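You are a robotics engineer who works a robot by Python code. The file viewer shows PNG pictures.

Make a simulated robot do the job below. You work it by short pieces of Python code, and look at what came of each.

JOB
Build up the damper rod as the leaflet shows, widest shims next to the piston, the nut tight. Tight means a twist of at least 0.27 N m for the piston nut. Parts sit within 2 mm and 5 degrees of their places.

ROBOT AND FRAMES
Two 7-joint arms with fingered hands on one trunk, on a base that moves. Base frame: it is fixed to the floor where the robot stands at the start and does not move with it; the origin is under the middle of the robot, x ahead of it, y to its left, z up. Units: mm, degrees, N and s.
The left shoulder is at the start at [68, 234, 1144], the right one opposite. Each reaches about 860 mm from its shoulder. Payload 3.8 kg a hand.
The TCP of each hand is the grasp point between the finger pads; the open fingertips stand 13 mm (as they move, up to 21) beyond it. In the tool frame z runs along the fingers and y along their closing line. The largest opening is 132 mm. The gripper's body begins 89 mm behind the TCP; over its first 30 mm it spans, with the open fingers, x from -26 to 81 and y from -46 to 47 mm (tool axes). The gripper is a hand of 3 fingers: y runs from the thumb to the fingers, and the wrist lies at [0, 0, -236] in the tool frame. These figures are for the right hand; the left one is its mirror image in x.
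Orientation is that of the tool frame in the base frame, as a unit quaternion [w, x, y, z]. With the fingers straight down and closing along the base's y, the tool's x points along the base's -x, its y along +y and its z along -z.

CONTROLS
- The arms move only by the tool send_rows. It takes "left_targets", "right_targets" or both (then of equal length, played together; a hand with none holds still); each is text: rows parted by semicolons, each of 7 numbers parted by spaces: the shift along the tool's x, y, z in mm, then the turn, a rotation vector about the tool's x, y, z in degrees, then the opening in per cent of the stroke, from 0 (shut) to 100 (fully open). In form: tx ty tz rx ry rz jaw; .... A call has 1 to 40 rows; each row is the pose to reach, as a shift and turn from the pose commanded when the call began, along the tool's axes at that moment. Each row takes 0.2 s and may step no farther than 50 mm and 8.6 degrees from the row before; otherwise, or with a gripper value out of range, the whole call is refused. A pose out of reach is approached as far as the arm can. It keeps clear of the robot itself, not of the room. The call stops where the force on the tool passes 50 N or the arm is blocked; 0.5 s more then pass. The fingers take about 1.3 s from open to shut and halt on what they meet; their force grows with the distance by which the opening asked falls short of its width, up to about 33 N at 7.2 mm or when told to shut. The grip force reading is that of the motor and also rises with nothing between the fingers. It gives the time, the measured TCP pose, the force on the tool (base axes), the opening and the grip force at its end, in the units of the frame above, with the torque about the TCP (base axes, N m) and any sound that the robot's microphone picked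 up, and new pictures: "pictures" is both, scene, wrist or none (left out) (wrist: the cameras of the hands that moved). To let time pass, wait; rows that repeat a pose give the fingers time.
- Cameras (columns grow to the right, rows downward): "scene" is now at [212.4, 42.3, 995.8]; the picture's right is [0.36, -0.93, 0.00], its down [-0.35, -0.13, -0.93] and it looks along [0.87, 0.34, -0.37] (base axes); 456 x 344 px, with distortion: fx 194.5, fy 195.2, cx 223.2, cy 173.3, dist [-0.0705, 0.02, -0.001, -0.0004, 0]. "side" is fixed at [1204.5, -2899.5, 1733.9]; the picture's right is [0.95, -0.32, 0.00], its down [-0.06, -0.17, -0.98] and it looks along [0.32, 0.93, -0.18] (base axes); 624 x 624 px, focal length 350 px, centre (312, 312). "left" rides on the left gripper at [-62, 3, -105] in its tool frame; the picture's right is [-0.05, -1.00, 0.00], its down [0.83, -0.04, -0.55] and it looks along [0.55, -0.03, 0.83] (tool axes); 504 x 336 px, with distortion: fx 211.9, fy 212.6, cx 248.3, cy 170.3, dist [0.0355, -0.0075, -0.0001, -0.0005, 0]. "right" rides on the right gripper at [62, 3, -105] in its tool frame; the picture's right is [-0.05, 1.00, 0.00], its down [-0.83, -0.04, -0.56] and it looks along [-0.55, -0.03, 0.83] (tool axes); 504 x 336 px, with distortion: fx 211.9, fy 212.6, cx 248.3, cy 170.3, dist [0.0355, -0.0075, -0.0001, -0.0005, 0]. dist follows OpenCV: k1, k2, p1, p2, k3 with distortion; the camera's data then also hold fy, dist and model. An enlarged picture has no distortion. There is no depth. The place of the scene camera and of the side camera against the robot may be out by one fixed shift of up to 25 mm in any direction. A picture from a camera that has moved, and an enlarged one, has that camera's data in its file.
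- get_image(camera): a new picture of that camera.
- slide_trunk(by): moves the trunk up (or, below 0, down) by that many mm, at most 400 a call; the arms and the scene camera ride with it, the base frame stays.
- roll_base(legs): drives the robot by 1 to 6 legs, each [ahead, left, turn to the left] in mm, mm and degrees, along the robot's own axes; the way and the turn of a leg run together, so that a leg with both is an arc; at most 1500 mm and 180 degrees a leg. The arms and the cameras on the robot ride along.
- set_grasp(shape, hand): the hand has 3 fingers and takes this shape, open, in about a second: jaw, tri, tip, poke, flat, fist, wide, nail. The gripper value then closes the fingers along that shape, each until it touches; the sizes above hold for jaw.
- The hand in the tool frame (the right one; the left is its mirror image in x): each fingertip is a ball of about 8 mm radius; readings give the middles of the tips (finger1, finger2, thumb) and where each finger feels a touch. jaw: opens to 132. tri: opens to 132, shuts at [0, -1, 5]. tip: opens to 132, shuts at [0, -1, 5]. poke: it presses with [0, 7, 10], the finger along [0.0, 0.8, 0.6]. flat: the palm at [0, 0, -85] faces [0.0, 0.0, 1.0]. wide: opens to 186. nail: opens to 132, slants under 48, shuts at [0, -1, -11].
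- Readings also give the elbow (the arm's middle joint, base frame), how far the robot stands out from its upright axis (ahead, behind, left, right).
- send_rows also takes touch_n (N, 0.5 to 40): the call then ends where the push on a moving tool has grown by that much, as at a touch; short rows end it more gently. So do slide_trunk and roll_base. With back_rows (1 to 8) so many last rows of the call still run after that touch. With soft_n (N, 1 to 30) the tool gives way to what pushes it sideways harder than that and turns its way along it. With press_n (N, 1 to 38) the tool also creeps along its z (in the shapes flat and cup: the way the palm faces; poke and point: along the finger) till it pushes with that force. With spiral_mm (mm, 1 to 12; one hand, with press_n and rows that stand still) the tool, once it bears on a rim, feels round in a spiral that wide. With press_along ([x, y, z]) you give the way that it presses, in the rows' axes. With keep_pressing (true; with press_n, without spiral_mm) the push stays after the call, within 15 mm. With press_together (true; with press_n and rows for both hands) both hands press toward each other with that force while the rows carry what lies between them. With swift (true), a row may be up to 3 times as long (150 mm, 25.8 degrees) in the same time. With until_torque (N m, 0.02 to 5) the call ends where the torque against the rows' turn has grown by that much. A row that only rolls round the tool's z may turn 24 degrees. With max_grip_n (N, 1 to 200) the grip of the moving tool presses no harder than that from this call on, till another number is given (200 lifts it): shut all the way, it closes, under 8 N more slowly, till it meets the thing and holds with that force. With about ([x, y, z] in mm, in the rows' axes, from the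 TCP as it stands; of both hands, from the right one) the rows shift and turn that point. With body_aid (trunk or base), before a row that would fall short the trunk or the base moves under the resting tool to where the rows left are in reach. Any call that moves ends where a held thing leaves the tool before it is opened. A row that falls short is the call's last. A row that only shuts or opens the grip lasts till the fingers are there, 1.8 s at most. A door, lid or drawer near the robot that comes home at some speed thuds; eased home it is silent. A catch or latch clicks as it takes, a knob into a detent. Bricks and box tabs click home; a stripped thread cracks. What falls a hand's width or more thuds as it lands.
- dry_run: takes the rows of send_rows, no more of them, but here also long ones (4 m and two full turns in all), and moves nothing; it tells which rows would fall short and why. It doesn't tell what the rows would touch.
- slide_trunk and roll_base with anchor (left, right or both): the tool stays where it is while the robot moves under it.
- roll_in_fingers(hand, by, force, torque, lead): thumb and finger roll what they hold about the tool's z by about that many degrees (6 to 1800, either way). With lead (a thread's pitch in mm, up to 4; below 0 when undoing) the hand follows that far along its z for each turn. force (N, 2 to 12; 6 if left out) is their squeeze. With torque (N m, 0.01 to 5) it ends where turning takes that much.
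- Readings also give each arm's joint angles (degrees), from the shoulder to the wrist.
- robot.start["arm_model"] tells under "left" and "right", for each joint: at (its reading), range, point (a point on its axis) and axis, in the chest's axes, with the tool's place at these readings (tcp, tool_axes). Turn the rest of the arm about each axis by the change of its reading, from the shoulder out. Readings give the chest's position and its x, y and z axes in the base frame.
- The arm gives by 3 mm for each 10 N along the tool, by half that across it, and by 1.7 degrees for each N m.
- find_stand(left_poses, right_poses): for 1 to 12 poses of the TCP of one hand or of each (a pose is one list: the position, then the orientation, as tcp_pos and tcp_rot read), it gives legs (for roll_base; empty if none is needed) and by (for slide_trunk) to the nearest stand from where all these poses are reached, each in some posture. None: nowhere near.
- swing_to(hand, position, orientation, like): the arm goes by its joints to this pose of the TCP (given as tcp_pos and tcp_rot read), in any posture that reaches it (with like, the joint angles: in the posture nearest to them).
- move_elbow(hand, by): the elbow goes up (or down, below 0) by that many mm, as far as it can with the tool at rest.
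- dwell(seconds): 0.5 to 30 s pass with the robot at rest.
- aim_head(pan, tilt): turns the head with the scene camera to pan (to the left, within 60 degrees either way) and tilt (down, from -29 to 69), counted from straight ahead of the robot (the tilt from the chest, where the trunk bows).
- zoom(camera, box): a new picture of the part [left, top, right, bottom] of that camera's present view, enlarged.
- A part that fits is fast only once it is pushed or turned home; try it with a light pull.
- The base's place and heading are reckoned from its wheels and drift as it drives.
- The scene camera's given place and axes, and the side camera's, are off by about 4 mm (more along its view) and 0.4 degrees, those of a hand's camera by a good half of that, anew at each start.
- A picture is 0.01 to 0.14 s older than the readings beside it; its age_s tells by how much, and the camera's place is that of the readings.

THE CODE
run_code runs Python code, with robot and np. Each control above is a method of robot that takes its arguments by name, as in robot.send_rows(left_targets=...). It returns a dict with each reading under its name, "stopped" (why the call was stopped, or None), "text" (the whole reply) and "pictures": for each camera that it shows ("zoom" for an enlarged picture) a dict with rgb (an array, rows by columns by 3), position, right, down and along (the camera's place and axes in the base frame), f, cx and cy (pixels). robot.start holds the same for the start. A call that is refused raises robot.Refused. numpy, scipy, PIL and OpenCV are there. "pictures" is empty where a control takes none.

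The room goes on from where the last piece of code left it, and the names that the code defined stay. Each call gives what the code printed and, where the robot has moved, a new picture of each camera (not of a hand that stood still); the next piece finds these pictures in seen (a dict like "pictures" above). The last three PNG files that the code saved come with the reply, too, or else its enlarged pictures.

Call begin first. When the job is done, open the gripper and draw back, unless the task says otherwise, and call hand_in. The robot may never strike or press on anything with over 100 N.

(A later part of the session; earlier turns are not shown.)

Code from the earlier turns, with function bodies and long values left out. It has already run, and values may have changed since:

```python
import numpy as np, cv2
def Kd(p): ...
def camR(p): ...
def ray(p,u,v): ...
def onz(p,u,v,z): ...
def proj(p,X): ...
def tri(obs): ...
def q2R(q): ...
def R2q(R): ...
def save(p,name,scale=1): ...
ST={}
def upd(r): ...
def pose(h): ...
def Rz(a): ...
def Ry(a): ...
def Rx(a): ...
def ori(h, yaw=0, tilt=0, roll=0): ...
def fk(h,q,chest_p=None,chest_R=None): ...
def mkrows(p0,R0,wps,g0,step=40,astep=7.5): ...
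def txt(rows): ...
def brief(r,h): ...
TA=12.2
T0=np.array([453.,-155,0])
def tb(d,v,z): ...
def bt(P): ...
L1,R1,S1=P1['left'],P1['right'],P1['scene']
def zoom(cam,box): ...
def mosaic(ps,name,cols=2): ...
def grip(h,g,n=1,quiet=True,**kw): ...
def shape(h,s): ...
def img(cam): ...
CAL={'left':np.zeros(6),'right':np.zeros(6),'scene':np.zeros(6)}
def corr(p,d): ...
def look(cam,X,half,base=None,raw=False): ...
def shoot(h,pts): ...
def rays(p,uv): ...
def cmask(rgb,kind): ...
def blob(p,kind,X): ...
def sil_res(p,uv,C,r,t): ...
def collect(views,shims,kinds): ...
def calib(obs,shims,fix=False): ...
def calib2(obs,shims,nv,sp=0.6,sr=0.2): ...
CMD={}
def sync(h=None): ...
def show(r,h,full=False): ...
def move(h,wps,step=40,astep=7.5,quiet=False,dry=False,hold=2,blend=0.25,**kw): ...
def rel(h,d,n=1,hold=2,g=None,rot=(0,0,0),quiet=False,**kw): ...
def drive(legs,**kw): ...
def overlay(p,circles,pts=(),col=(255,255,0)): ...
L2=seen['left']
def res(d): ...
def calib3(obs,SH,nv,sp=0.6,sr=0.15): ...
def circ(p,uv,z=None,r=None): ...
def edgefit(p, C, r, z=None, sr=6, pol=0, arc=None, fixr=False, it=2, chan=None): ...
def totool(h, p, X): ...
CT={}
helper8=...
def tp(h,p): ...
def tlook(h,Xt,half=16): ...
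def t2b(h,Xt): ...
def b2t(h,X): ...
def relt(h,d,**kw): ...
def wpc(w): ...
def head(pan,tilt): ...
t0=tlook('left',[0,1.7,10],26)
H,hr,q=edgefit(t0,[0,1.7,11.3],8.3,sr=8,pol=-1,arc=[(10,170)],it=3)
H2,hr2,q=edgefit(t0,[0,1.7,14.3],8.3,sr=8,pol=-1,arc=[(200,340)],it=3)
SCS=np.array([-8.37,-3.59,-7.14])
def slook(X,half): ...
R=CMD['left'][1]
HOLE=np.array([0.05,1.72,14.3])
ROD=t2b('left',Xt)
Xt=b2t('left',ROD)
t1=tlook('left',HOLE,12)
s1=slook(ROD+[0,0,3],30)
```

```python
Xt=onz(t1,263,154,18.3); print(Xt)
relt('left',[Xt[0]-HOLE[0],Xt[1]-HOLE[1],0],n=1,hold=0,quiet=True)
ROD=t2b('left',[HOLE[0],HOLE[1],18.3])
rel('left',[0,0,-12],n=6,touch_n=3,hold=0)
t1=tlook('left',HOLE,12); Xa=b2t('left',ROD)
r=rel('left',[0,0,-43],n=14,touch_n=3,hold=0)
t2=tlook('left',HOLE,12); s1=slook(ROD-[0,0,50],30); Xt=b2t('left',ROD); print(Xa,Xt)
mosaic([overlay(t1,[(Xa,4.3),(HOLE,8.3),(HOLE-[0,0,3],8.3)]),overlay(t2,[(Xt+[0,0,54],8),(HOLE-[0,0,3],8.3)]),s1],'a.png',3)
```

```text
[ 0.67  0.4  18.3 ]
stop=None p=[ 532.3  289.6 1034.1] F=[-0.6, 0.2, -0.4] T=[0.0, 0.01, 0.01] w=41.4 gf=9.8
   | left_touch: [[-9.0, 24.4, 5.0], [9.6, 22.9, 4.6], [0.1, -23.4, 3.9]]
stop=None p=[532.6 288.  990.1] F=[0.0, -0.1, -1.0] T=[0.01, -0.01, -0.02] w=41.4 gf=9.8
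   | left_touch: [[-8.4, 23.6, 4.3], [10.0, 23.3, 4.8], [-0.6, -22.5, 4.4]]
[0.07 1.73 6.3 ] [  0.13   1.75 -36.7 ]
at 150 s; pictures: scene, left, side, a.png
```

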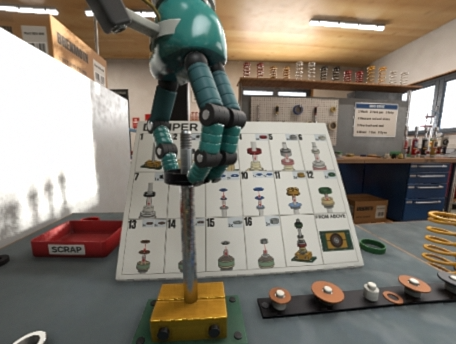

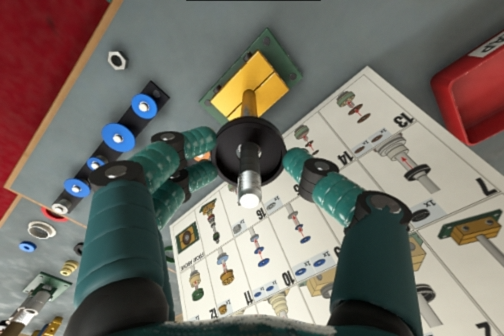

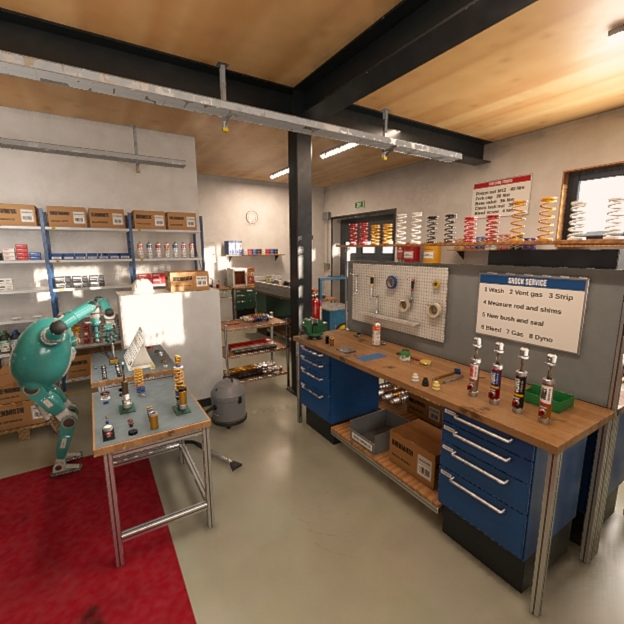

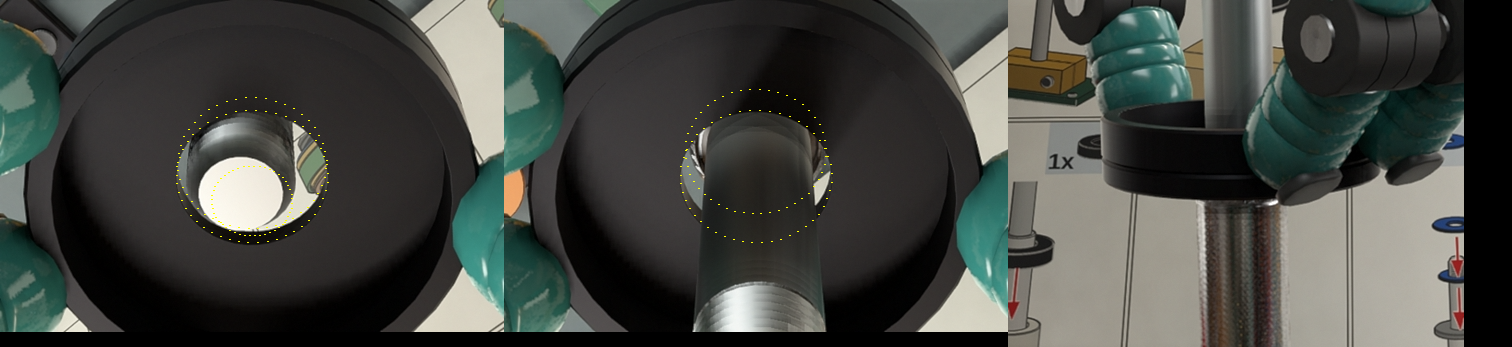

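```python
r=rel('left',[0,0,-8],n=8,touch_n=4,hold=0)
if not r['stopped']:
    r=rel('left',[0,0,-33],n=14,touch_n=5,hold=2)
print(b2t('left',ROD))
t2=tlook('left',HOLE,26); s1=slook(ROD-[0,0,40],70)
mosaic([t2,s1],'a.png',2)
```

```text
stop=None p=[533.2 289.1 981.7] F=[-0.7, -0.7, 0.4] T=[-0.02, 0.04, 0.0] w=41.4 gf=10.3
   | left_touch: [[-8.2, 23.7, 5.2], [10.0, 22.5, 5.1], [0.6, -21.7, 3.7]]
stop=None p=[533.4 289.7 949.8] F=[-0.4, 0.14, -0.47] T=[0.01, 0.01, -0.01] w=41.4 gf=10.5
   | left_touch: [[-9.3, 22.2, 5.4], [9.8, 22.6, 5.5], [0.2, -22.1, 4.5]]
[  0.19   1.77 -77.7 ]
at 155 s; pictures: scene, left, side, a.png
```

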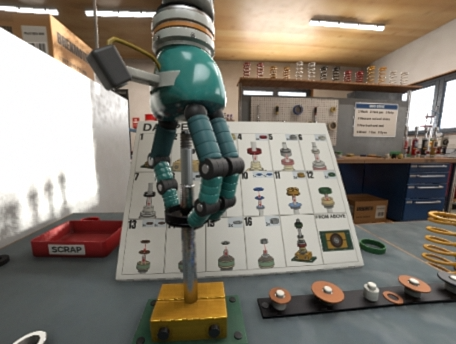

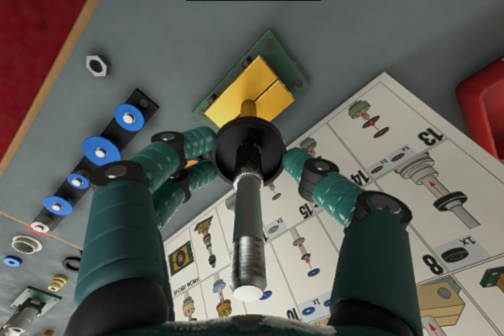

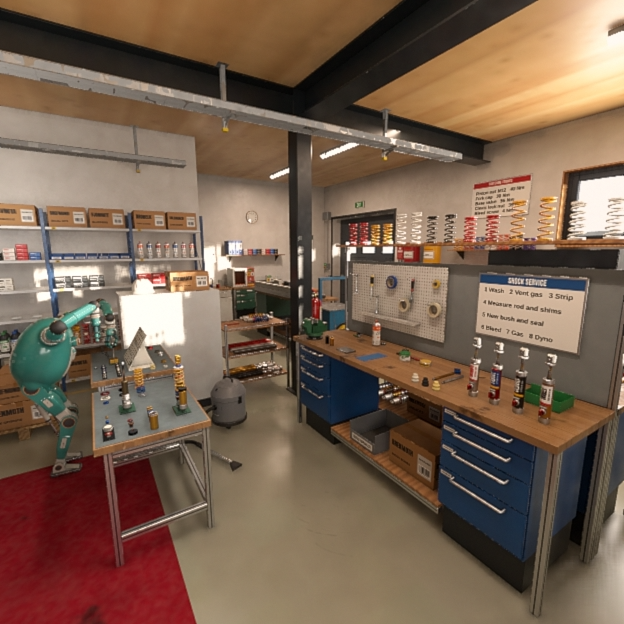

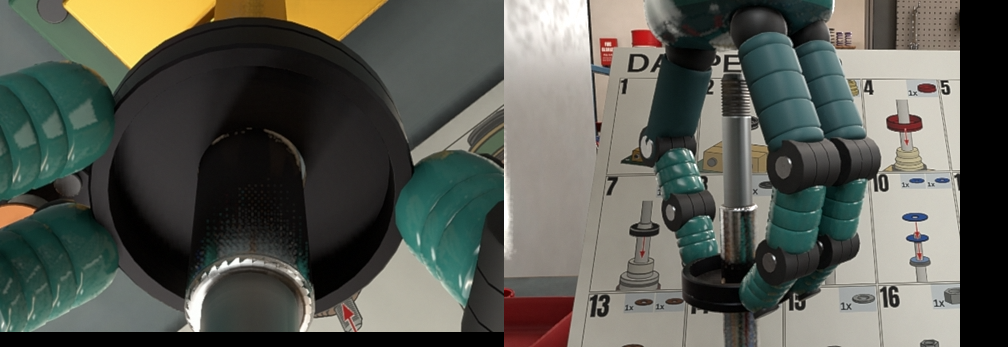

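```python
r=rel('left',[0,0,-3],n=3,touch_n=4,hold=0,quiet=True)
r=grip('left',wpc(56),n=4); show(r,'left'); print([l for l in r['text'].split('\n') if ':' not in l or 'sound' in l])
r=rel('left',[0,0,125],n=6,touch_n=6)
print([l for l in r['text'].split('\n') if ':' not in l or 'sound' in l])
def rodfix(h,guess=None,zoomhalf=12):
    Xt=b2t(h,ROD); t=tlook(h,Xt,zoomhalf); return t,Xt
t1,Xt=rodfix('left')
s1=slook(ROD-[0,0,185],35)
mosaic([overlay(t1,[(Xt,4.3)]),s1],'a.png',2)
```

```text
stop=None p=[533.5 291.  946.1] F=[-0.21, -0.08, -0.3] T=[-0.02, 0.03, 0.01] w=55.3 gf=0.2
[]
stop=None p=[ 530.9  289.2 1072.2] F=[-0.04, -0.24, 0.33] T=[0.01, -0.02, -0.02] w=55.3 gf=0.2
[]
at 164 s; pictures: scene, left, side, a.png
```

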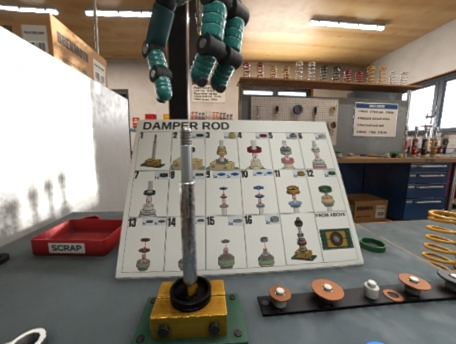

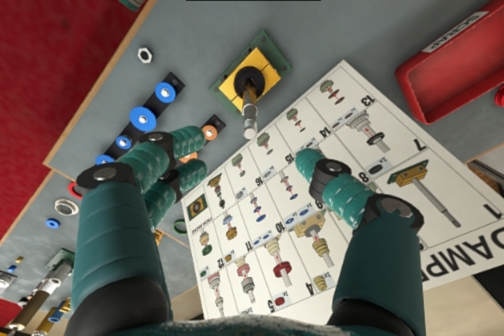

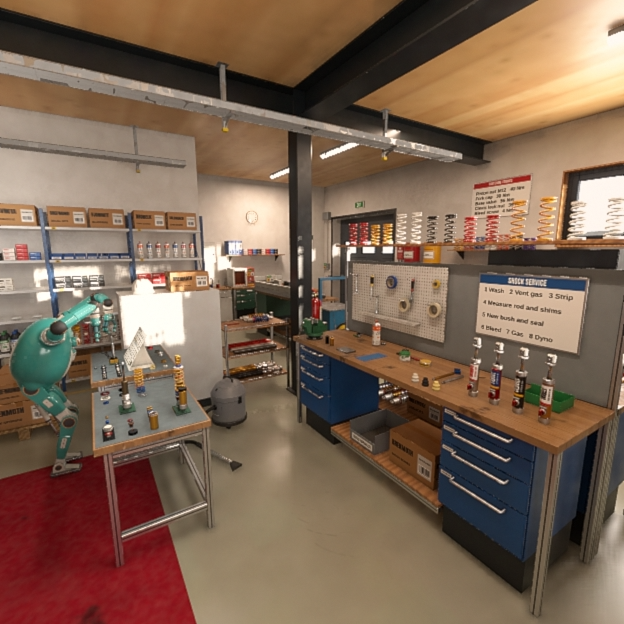

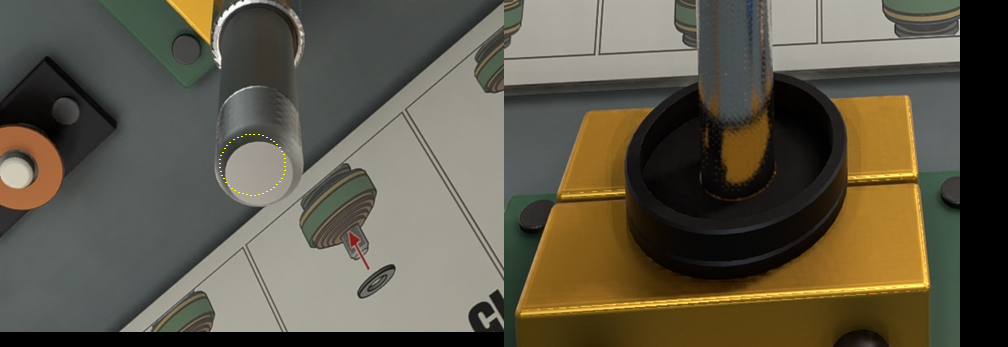

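```python
for z in (846,848): 
    C,rr=circ(s1,[(626-504,175),(847-504,140),(730-504,233),(790-504,77),(690-504,81)],z); print(z,C,rr)
C,rr,q=edgefit(s1,C,rr,sr=4,pol=1,arc=[(20,70),(115,190)]);print(C,rr,q)
t3=look('left',[ROD[0],ROD[1],842],30)
save(overlay(s1,[(C,rr),(C-[0,0,10],rr)]),'a.png',2); save(overlay(t3,[([ROD[0],ROD[1],847],23.8)]),'b.png',2)
```

```text
846 [534.68 287.7  846.  ] 24.411629256140674
848 [532.31 286.85 848.  ] 24.113308480835784
[532.51 286.74 848.  ] 23.641649982789037 0.97
at 164 s; pictures: a.png, b.png
```

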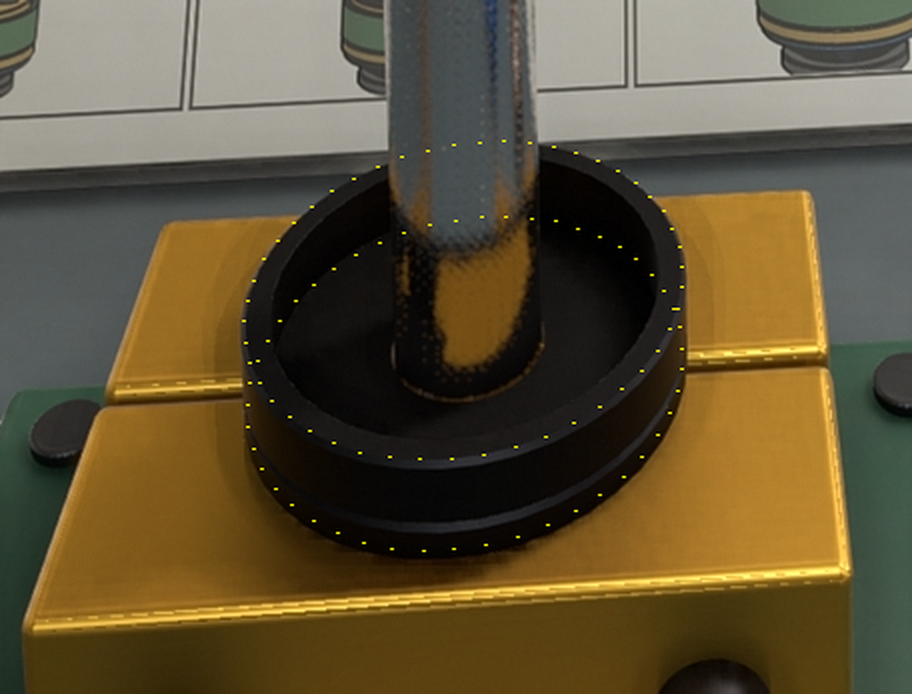

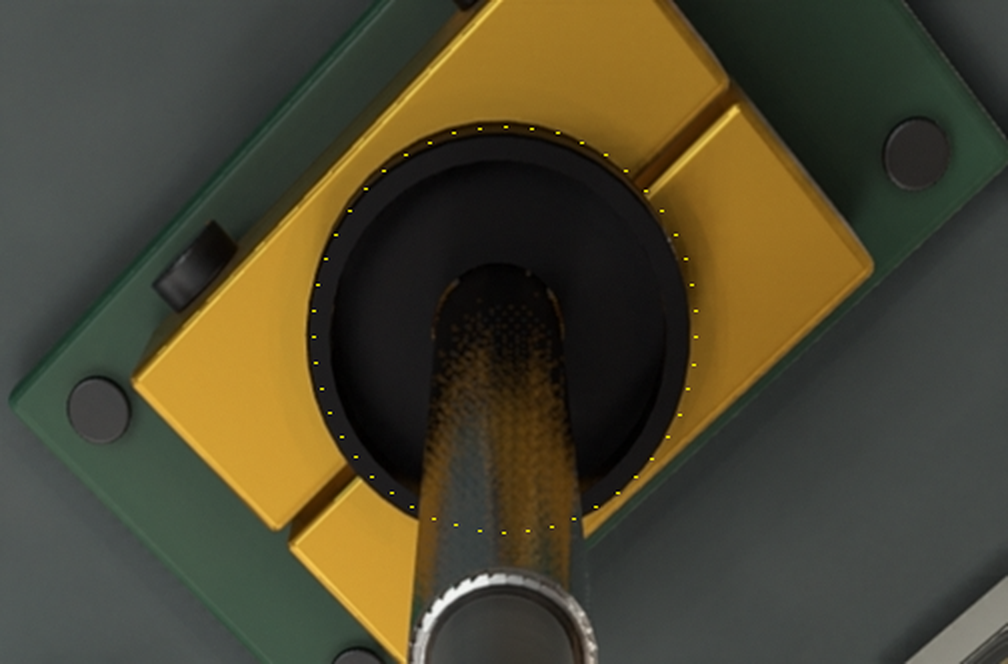

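```python
move('left',[(tb(150,420,1100),None,None),(tb(60,640,1100),None,None)])
move('right',[(tb(200,20,1130),ori('right',TA),None),(tb(330,10,1130),None,None)])
A1=corr(img('right'),CAL['right'])
move('right',[(tb(350,20,1130),ori('right',TA+55),None)])
A2=corr(img('right'),CAL['right'])
save(A1,'a.png',2); save(A2,'b.png',2)
```

```text
stop=None p=[ 375.8  484.  1099.2] F=[-0.73, 0.53, 0.33] T=[0.01, -0.02, -0.03] w=55.3 gf=0.0 q=[140.7, 96.5, -82.5, 133.3, -51.4, 97.6, 114.0] el=[ -66.92  906.62 1278.5 ]
stop=None p=[ 774.6  -76.8 1131.6] F=[0.21, 0.42, 0.16] T=[0.0, -0.01, 0.0] w=131.8 gf=0.0 q=[123.8, 70.1, -78.0, 55.3, 100.6, -111.0, -75.8] el=[  59.99  -29.65 1254.1 ]
stop=None p=[ 790.   -61.2 1131.7] F=[0.15, -0.07, 0.37] T=[0.02, -0.01, 0.04] w=131.8 gf=0.1 q=[124.6, 65.2, -79.7, 48.6, 100.0, -110.2, -133.4] el=[  70.19   -5.66 1259.6 ]
at 170 s; pictures: scene, right, left, side, a.png, b.png
```

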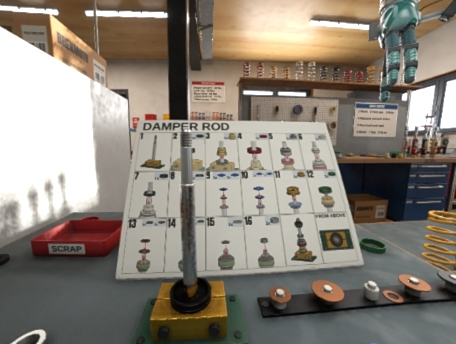

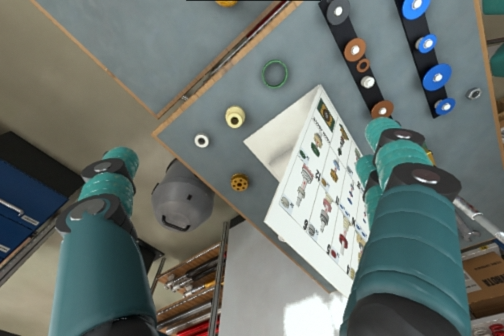

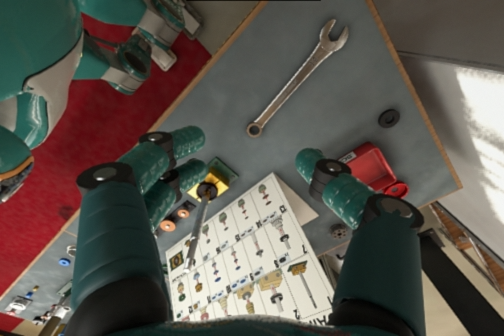

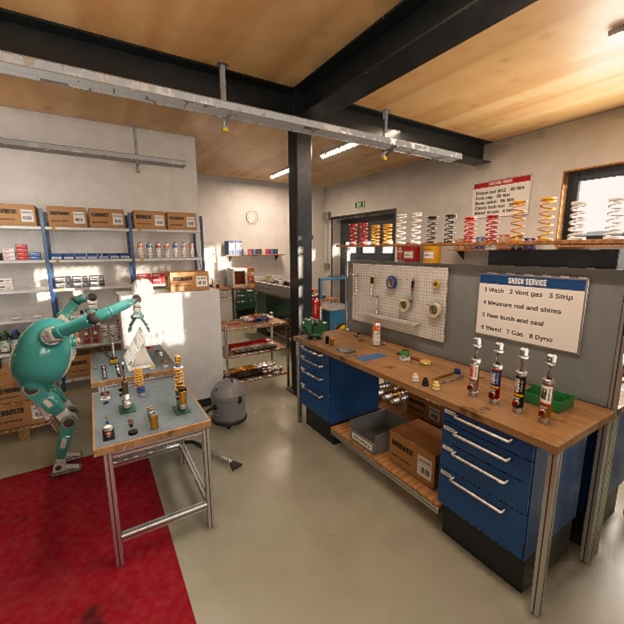

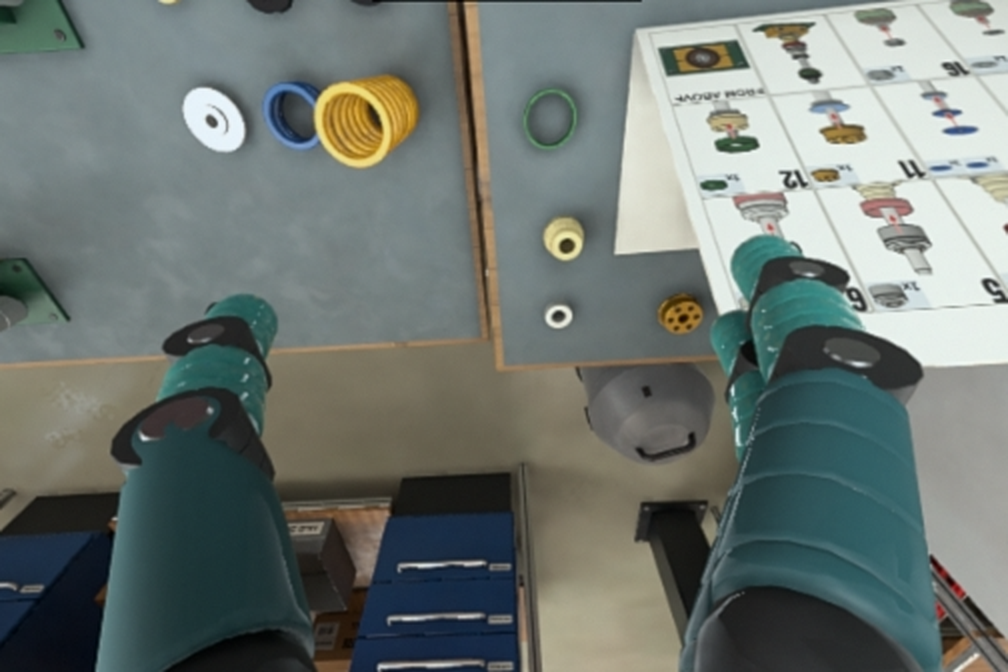

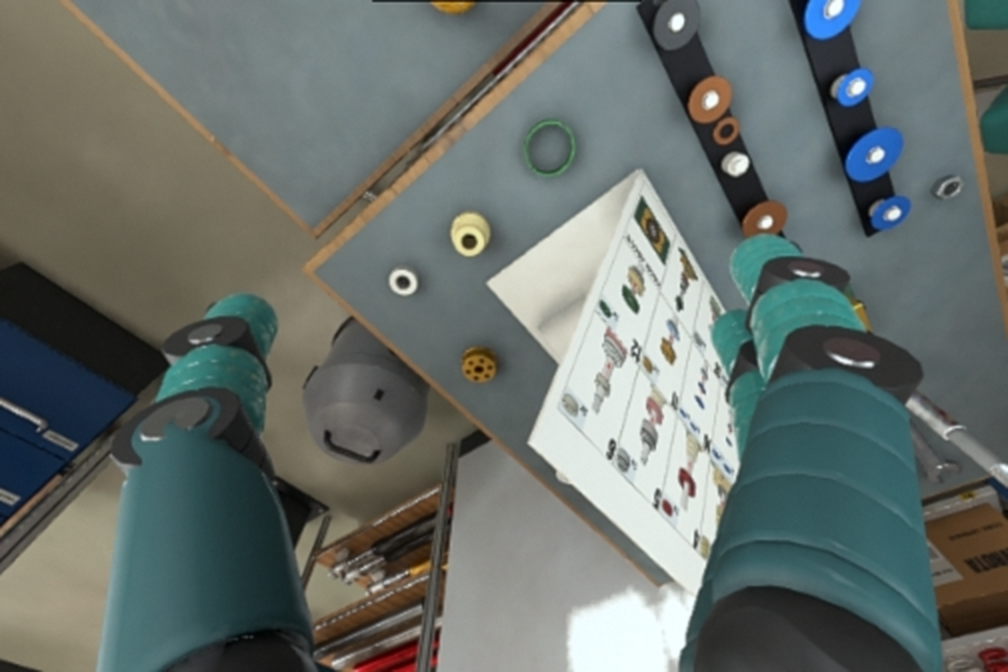

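```python
b=img('scene'); CAL['scene']=np.r_[camR(b)@SCS,0.21,0,0]; Sc=corr(b,CAL['scene'])
R1c=corr(R1,CAL['right']); L1c=corr(L1,CAL['left']); L2c=corr(L2,CAL['left'])
def T(n,o): X,e=tri(o); print(n,bt(X),e); return X
LTR=T('leaf TR',[(A2,264,220.5),(Sc,331,119),(R1c,213,285)])
LTL=T('leaf TL',[(L1c,212,264),(Sc,139,121),(L2c,198,269)])
T('leaf BR',[(A1,318.5,14.5),(A2,320,84.5)]); print('back',bt(onz(A1,307.5,126.5,802)),bt(onz(A2,243.5,142,802)))
for n,(u,v),(u2,v2),z in (('band',(275.5,59.5),(275,74),808),('bump',(283.5,122.5),(234.5,121),832),('spacer',(279,158),(201.5,141),808),('piston',(341,158),(239.5,184),818)):
    print(n,bt(onz(A1,u,v,z)),bt(onz(A2,u2,v2,z)))
zs=[look('right',tb(*x),30) for x in ((437,70,815),(526,70,805),(527,203,810),(318,58,805))]
mosaic(zs,'a.png',2)
p,R,J=fk('right',ST['right_joint angles']); print(bt(J[5]),bt(J[3]))
zs3=robot.zoom(camera="side",box=[50,270,170,390])['pictures']['zoom']; save(zs3,'b.png')
print(proj(zs3,J[5]),proj(zs3,J[5]+[0,0,50]),proj(zs3,J[3]),proj(zs3,p))
```

```text
leaf TR [ 402.45  122.57 1072.42] [3.73, 6.67, 7.49]
leaf TL [ 401.96  547.84 1064.39] [1.87, 3.54, 1.97]
leaf BR [258.37 128.57 796.33] [0.47, 0.47]
back [450.65 129.57 802.  ] [451.86 131.93 802.  ]
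band [318.06  57.33 808.  ] [317.27  56.99 808.  ]
bump [427.02  73.05 832.  ] [427.78  74.09 832.  ]
spacer [522.66  69.59 808.  ] [522.52  70.87 808.  ]
piston [524.01 208.63 818.  ] [525.92 209.77 818.  ]
[ 350.12   22.41 1367.22] [  72.38   -6.1  1259.89]
[442.66 154.11] [439.5  119.05] [220.49 251.37] [457.39 316.87]
at 170 s; pictures: a.png, b.png
```

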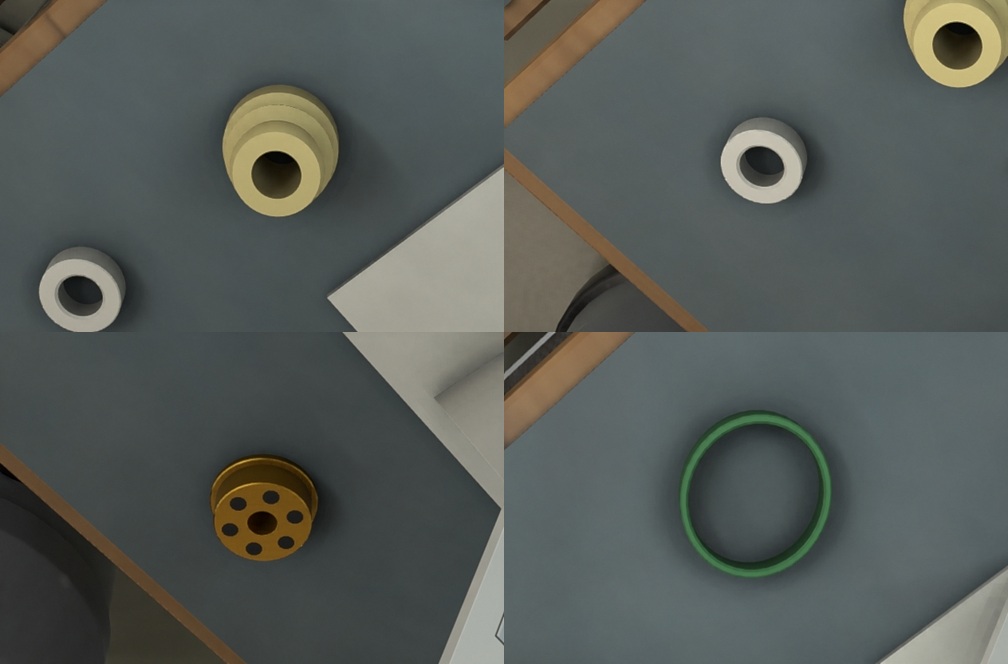

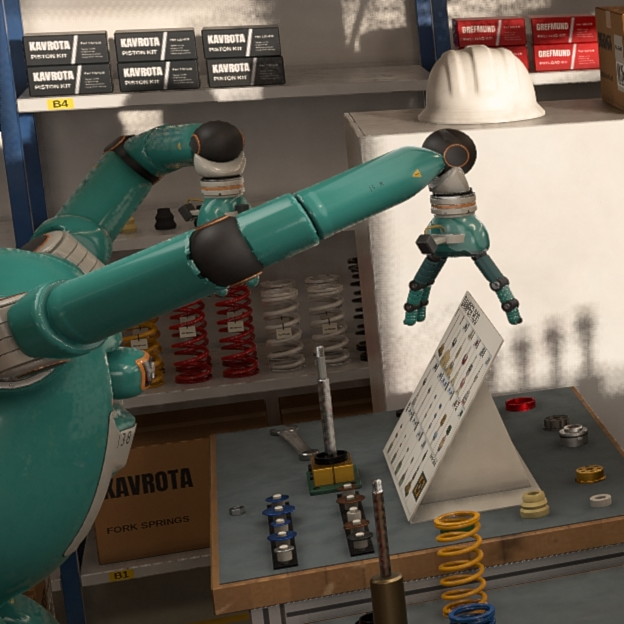

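```python
helper9 = r'''
def basepos():
    x,y,hd=ST['robot x, y, heading']; return bt([x,y,0])[:2],hd-TA
def goto(d,v,hd,**kw):
    (d0,v0),h0=basepos(); dl=Rz(-h0)@np.array([d-d0,v-v0,0]); legs=[]
    if np.hypot(dl[0],dl[1])>3: legs.append([float(dl[0]),float(dl[1]),0.])
    if abs(hd-h0)>1: legs.append([0.,0.,float(hd-h0)])
    return drive(legs,**kw)
def _obst():
    O={}
    s,v=np.meshgrid(np.linspace(0,1,40),np.linspace(123,551,56))
    O['leaflet']=np.c_[(256+146*s).ravel(),v.ravel(),(801+269*s).ravel()]
    O['rod']=np.c_[np.full(30,171.),np.full(30,416.),np.linspace(837,1028,30)]
    a=np.linspace(0,6.28,12); O['spring']=np.array([[281+28*np.cos(t),-98+28*np.sin(t),z] for t in a for z in (820,860,900,920)])
    return O
OB=_obst()
def segd(P,a,b):
    ab=b-a; t=np.clip((P-a)@ab/(ab@ab+1e-9),0,1); return np.linalg.norm(P-a-t[:,None]*ab,axis=1).min()
def caps(h,J,p,R):
    sx=1 if h=='right' else -1; T=lambda x: p+R@np.array(x,float)
    W=T([0,0,-236]); E=J[3]; F=W+(J[4]-W)/np.linalg.norm(J[4]-W)*70
    return {'upper':(J[2],E,50),'elbow':(E,J[4],50),'fore':(J[4],F,41),'fore2':(F,W,36),'wrist':(W,W,42),'neck':(W,T([0,0,-150]),33),
            'palm':(T([0,-18,-115]),T([0,18,-115]),30),'cam':(T([sx*75,-8,-118]),T([sx*75,8,-118]),28)}
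def clear(h,q=None,pr=True):
    if q is None: q=ST[h+'_joint angles']; p,R=pose(h); J=fk(h,q)[2]
    else: p,R,J=fk(h,q)
    out={}
    for on,P in OB.items():
        best=min((segd(P,bt(a),bt(b))-r,n) for n,(a,b,r) in caps(h,J,p,R).items()); out[on]=(round(float(best[0])),best[1])
    if pr: print('clear',out)
    return out
def gap(name='gap.png'):
    z=robot.zoom(camera="side",box=[20,320,140,440])['pictures']['zoom']; save(z,name); return z
'''
open('helpers.py','a').write(helper9); exec(helper9)
clear('right')
move('right',[(tb(120,60,1130),ori('right',TA-20),wpc(60))])
goto(-240,215,35)
zg=gap(); print(proj(zg,tb(0,215,800)),proj(zg,tb(-100,215,800)),proj(zg,tb(0,0,800)),proj(zg,tb(0,845,800)))
print(bt(pose('right')[0]),bt(fk('right',ST['right_joint angles'])[2][1]))
```

```text
clear {'leaflet': (180, 'palm'), 'rod': (391, 'upper'), 'spring': (304, 'cam')}
stop=None p=[ 558.5  -70.1 1129. ] F=[-0.72, 0.05, -0.17] T=[0.02, -0.02, 0.01] w=59.2 gf=0.1 q=[127.0, 100.7, -73.1, 115.0, 120.4, -108.3, -22.9] el=[ -88.92 -123.09 1260.3 ]
base [-242.97  222.98    0.  ] hd 34.1 stop None [417.0, 280.0, 575.0, 595.0]
[355.58 279.22] [273.39 291.73] [351.6  326.53] [364.62 171.49]
[ 247.12  144.03 1128.4 ] [ -55.62   62.06 1144.38]
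at 177 s; pictures: scene, right, left, side, gap.png
```

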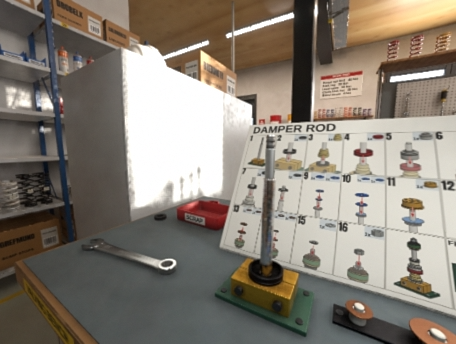

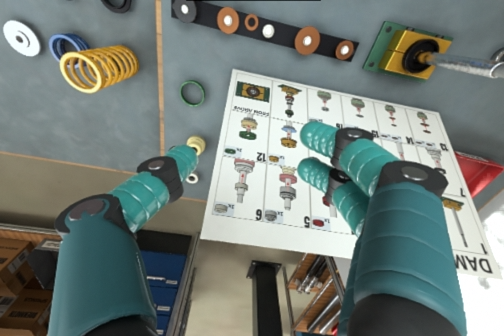

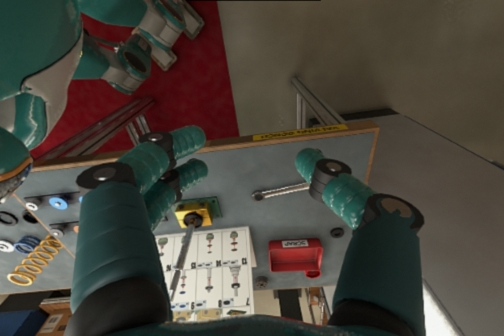

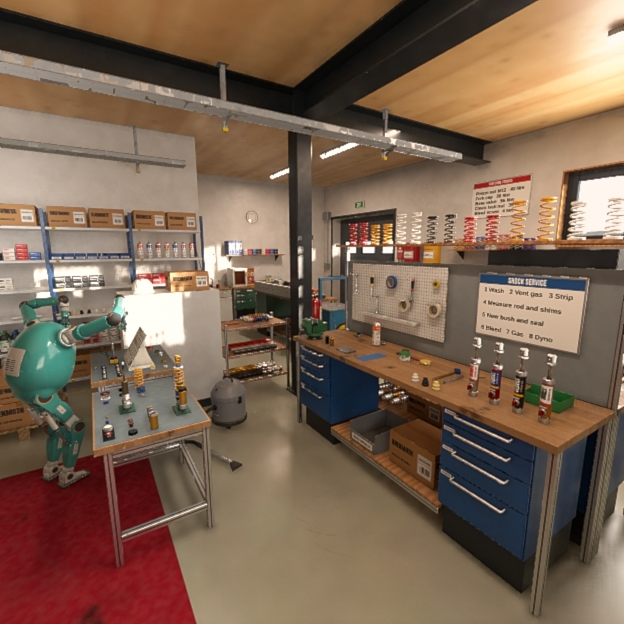

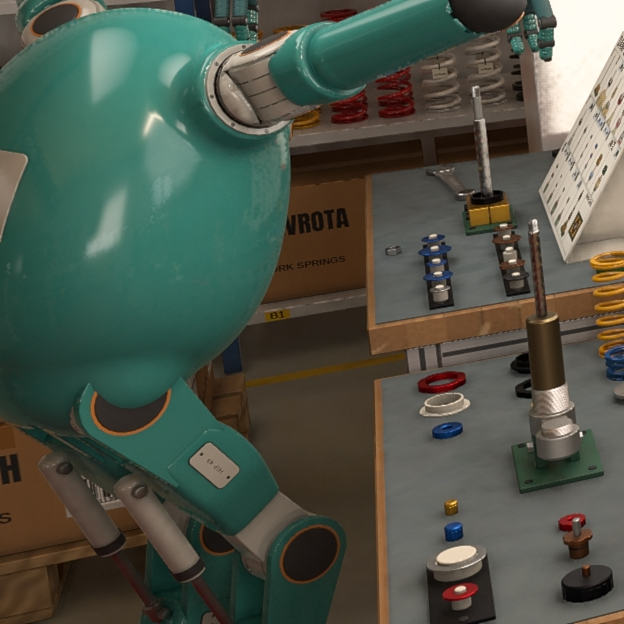

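```python
move('right',[(tb(200,60,1130),None,None)],quiet=True)
goto(-193,223,34.1)
Rg=ori('right',TA+70,7)
bump=tb(427,73,832)
move('right',[(tb(400,10,1120),Rg,None),(tb(420,10,950),None,None)],dry=True)
move('right',[(tb(400,10,1120),Rg,None)]); clear('right')
move('right',[(tb(420,20,980),None,None)]); clear('right')
move('right',[(tb(425,45,890),None,None)]); clear('right')
p1=look('right',bump-[0,0,10],35); s1=slook(bump-[0,0,15],30)
mosaic([p1,s1],'a.png')
```

```text
base [-197.39  218.96    0.  ] hd 34.0 stop None [359.0, 280.0, 576.0, 618.0]
every row is in reach
stop=None p=[ 842.4  -59.3 1119.2] F=[0.59, 0.03, -0.06] T=[0.01, -0.02, -0.01] w=59.5 gf=0.0 q=[120.3, 116.1, -77.2, 96.8, 111.9, -105.1, -114.5] el=[ 175.94 -188.03 1234.6 ]
clear {'leaflet': (174, 'palm'), 'rod': (424, 'upper'), 'spring': (266, 'upper')}
stop=None p=[858.6 -49.  978.6] F=[0.33, -0.36, -0.3] T=[0.0, -0.01, -0.04] w=59.5 gf=0.1 q=[106.7, 117.2, -89.3, 104.6, 109.2, -79.0, -117.0] el=[ 173.99 -193.74 1230.2 ]
clear {'leaflet': (85, 'palm'), 'rod': (425, 'upper'), 'spring': (156, 'cam')}
stop=None p=[858.3 -22.6 888. ] F=[-0.06, -0.07, 0.2] T=[-0.01, 0.0, -0.01] w=59.5 gf=0.1 q=[98.2, 110.4, -95.0, 105.8, 105.5, -63.3, -113.3] el=[ 203.95 -171.57 1218.  ]
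clear {'leaflet': (62, 'palm'), 'rod': (414, 'palm'), 'spring': (93, 'cam')}
at 184 s; pictures: scene, right, left, side, a.png
```

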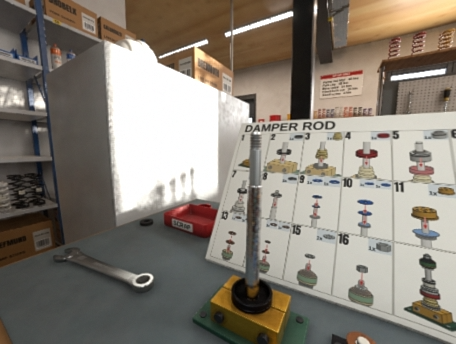

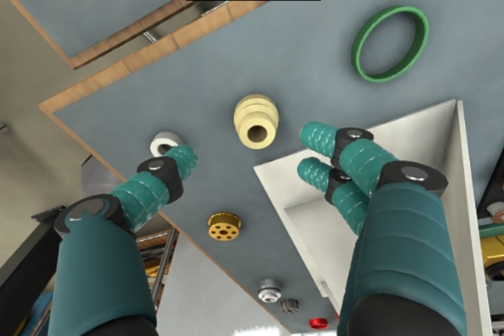

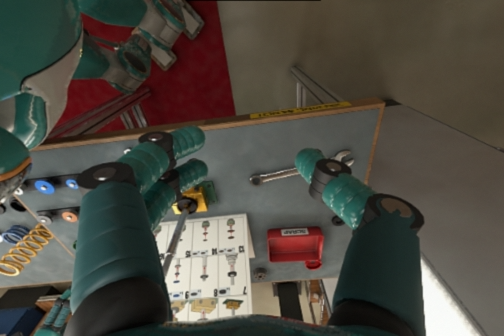

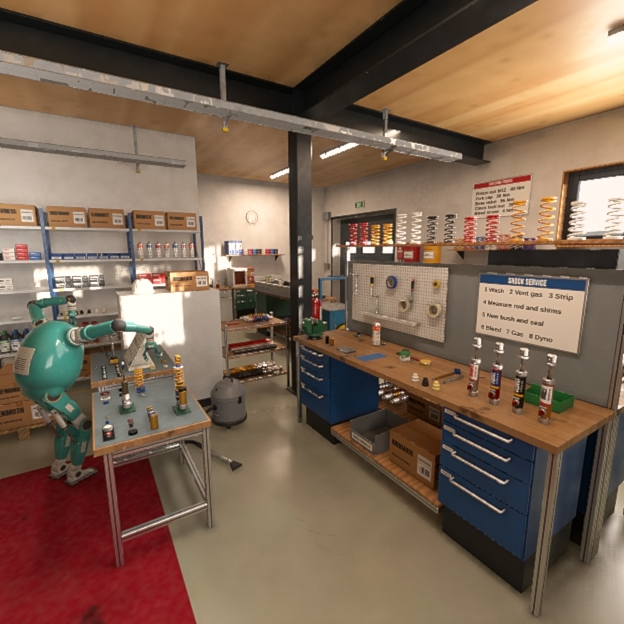

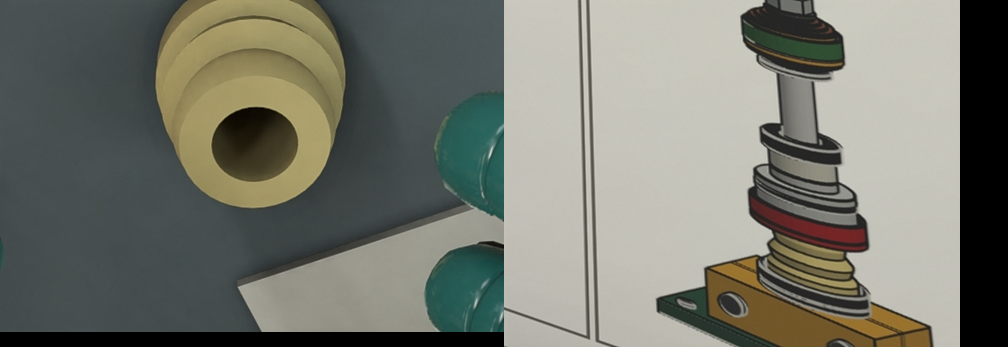

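```python
pc=corr(seen['right'],CAL['right'])
a=onz(pc,254,166,803); b=onz(pc,462,101,801); print(bt(a),bt(b))
print('back corner zoom',bt(onz(p1,237,285,803)))
for z in (828,832,836):
    C,rr=circ(p1,[(212,145),(298,144),(256,107),(252,182)],z); print(z,bt(C),rr)
print('seal',bt(onz(pc,268,292,815)),'old',bt(onz(pc,289,307,812)),'red',bt(onz(pc,318,323,806)))
p2=look('right',C-[0,0,14],30)
zs=zoom('right',[246,272,330,328])
sd=robot.zoom(camera="side",box=[110,330,214,400])['pictures']['zoom']
mosaic([p2,zs],'a.png'); save(sd,'b.png',2)
```

```text
[446.19 116.15 803.  ] [252.04 120.96 801.  ]
back corner zoom [447.78 117.09 803.  ]
828 [423.61  65.32 828.  ] 8.56253259068776
832 [422.87  62.99 832.  ] 8.342396389669297
836 [422.12  60.67 836.  ] 8.122260188648577
seal [540.79 428.21 815.  ] old [527.87 540.32 812.  ] red [492.9  716.53 806.  ]
at 184 s; pictures: a.png, b.png
```

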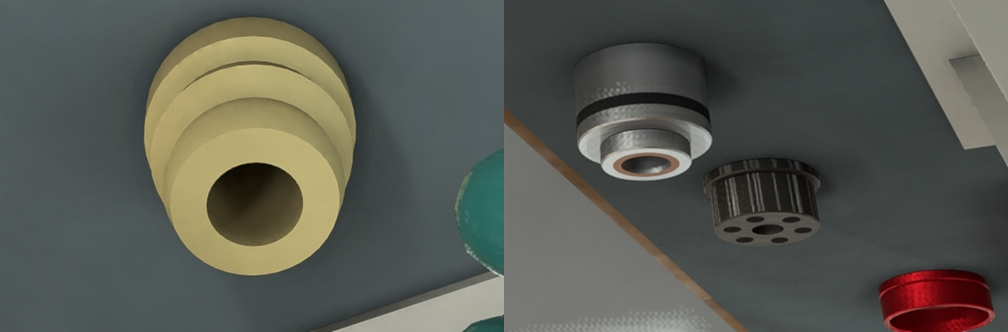

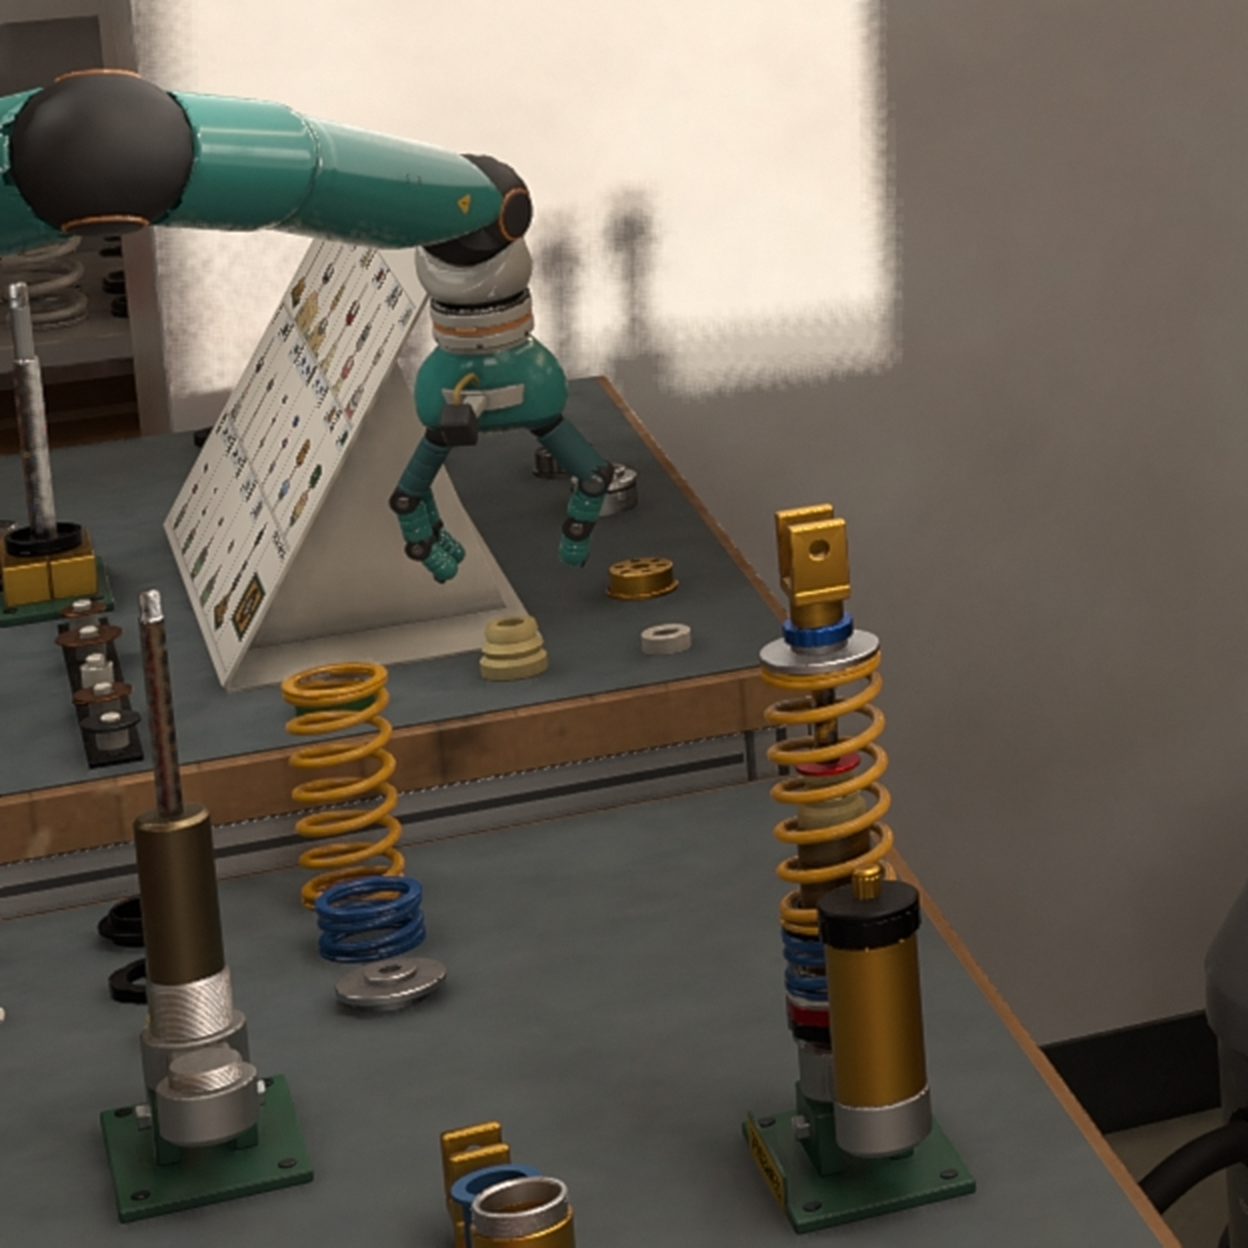

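```python
def reloc(tab,meas,rot=True):
    # tab: known bench coords, meas: base coords as measured now
    global T0,TA
    A=np.array(tab,float)[:,:2]; B=np.array(meas,float)[:,:2]
    if rot and len(A)>1:
        a=A-A.mean(0); b=B-B.mean(0); TA=float(np.degrees(np.arctan2((a[:,0]*b[:,1]-a[:,1]*b[:,0]).sum(),(a*b).sum())))
    T0=np.r_[B.mean(0)-Rz(TA)[:2,:2]@A.mean(0),0]; print('frame',T0,TA)
# rod from scene camera: axis ray meets z of tip
sr=slook(ROD,30); save(sr,'b.png')
reloc([(451.3,130.5),(258.4,128.5),(489,735)],[onz(p1,237,285,803),b,onz(pc,318,323,806)])
ROD=tb(170.5,415.5,1028)
C,rr,q=edgefit(p2,C+[0,0,-3.5],8.3,sr=14,pol=1,it=3); print(bt(C),rr,q)
C,rr,q=edgefit(p2,C,rr,sr=3,pol=1); print(bt(C),rr,q)
bump=C.copy()
move('right',[(bump+[0,0,22]-Rg[:,2]*0,None,wpc(52))],step=15); clear('right')
p2=look('right',bump-[0,0,10],30)
C,rr,q=edgefit(p2,bump,8.3,sr=14,pol=1,it=3); print(bt(C),rr,q,totool('right',p2,C))
B,rb,q=edgefit(p2,[C[0],C[1],801],20,sr=8,pol=0,arc=[(40,140)],it=3); print(bt(B),rb,q)
mosaic([overlay(p2,[(C,rr),(B,rb)]),overlay(sr,[(ROD,4.3)])],'a.png')
```

```text
frame [ 446.62 -162.5     0.  ] 11.18123628378512
[429.36  76.16 832.5 ] 8.322871109735358 1.0
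[429.36  76.17 832.5 ] 8.312380911032857 1.0
stop=None p=[852.7  -3.7 852.6] F=[0.1, -0.13, -0.09] T=[-0.03, -0.01, 0.05] w=51.5 gf=0.0 q=[95.1, 106.4, -96.2, 106.1, 103.0, -58.1, -109.7] el=[ 230.07 -148.94 1206.9 ]
clear {'leaflet': (36, 'wrist'), 'rod': (390, 'palm'), 'spring': (97, 'cam')}
[429.35  78.56 832.5 ] 8.490624444466487 1.0 [ 0.54 -1.09 22.28]
[429.09  77.66 801.  ] 20.215339904720118 1.0
at 186 s; pictures: scene, right, side, b.png, a.png
```

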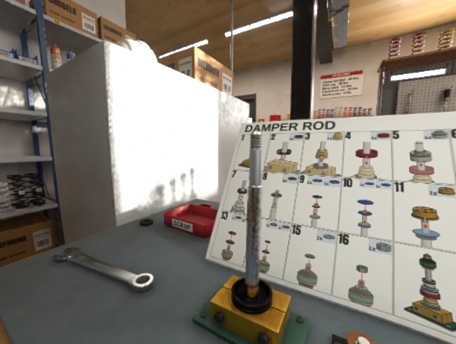

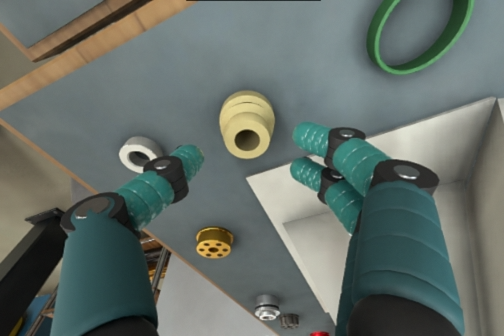

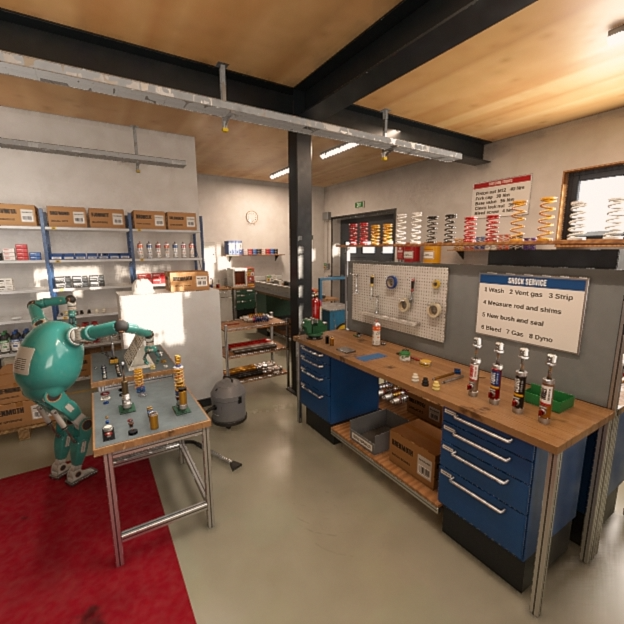

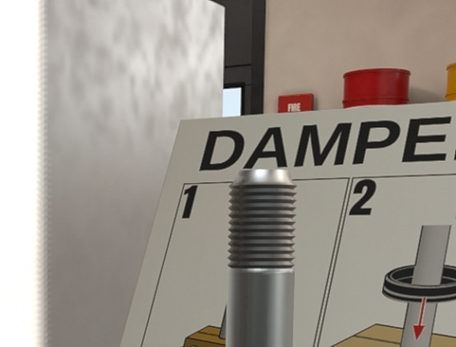

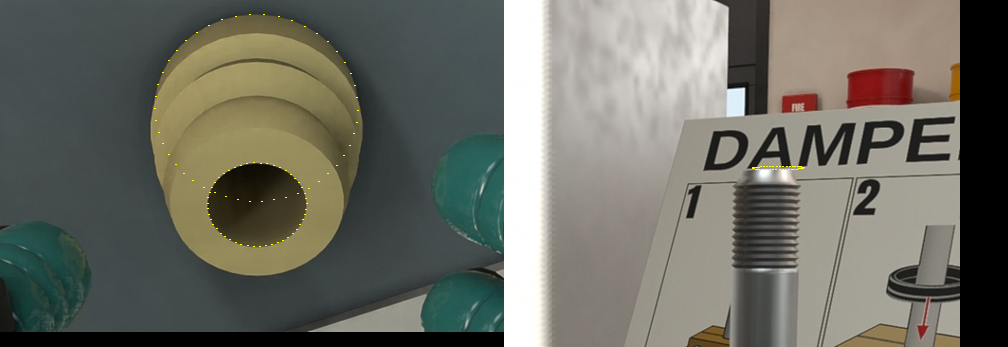

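```python
G=totool('right',p2,[B[0],B[1],827.5]); print(G)
r=relt('right',G-[0,1.3,5],n=6,touch_n=4); clear('right')
r=grip('right',wpc(18),n=3,max_grip_n=10); show(r,'right'); print(ST['right_fingertips'])
pa=tlook('right',[0,1,10],30)
rel('right',(0,0,30),n=4)
pb=tlook('right',[0,1,10],30)
mosaic([pa,pb],'a.png')
```

```text
[ 2.09 -1.14 27.13]
stop=None p=[854.8  -4.6 830.6] F=[0.28, 0.15, 0.01] T=[0.02, -0.01, -0.01] w=51.5 gf=0.2
clear {'leaflet': (36, 'wrist'), 'rod': (392, 'palm'), 'spring': (92, 'cam')}
stop=None p=[854.9  -4.6 830.7] F=[0.11, -0.12, -0.14] T=[-0.03, -0.01, 0.02] w=27.7 gf=10.3
   | right_touch: [[8.6, 16.0, 5.0], [-8.1, 15.2, 4.7], [1.1, -15.4, 3.5]]
[[11.9, 22.5, 5.6], [-12.3, 21.3, 5.8], [0.1, -20.8, 3.0]]
stop=None p=[855.2  -4.8 862.3] F=[-0.34, -0.04, -0.23] T=[0.02, 0.0, 0.02] w=27.6 gf=9.7
   | right_touch: [[9.4, 15.8, 5.5], [-8.9, 15.5, 4.1], [1.2, -15.2, 4.2]]
at 190 s; pictures: scene, right, side, a.png
```

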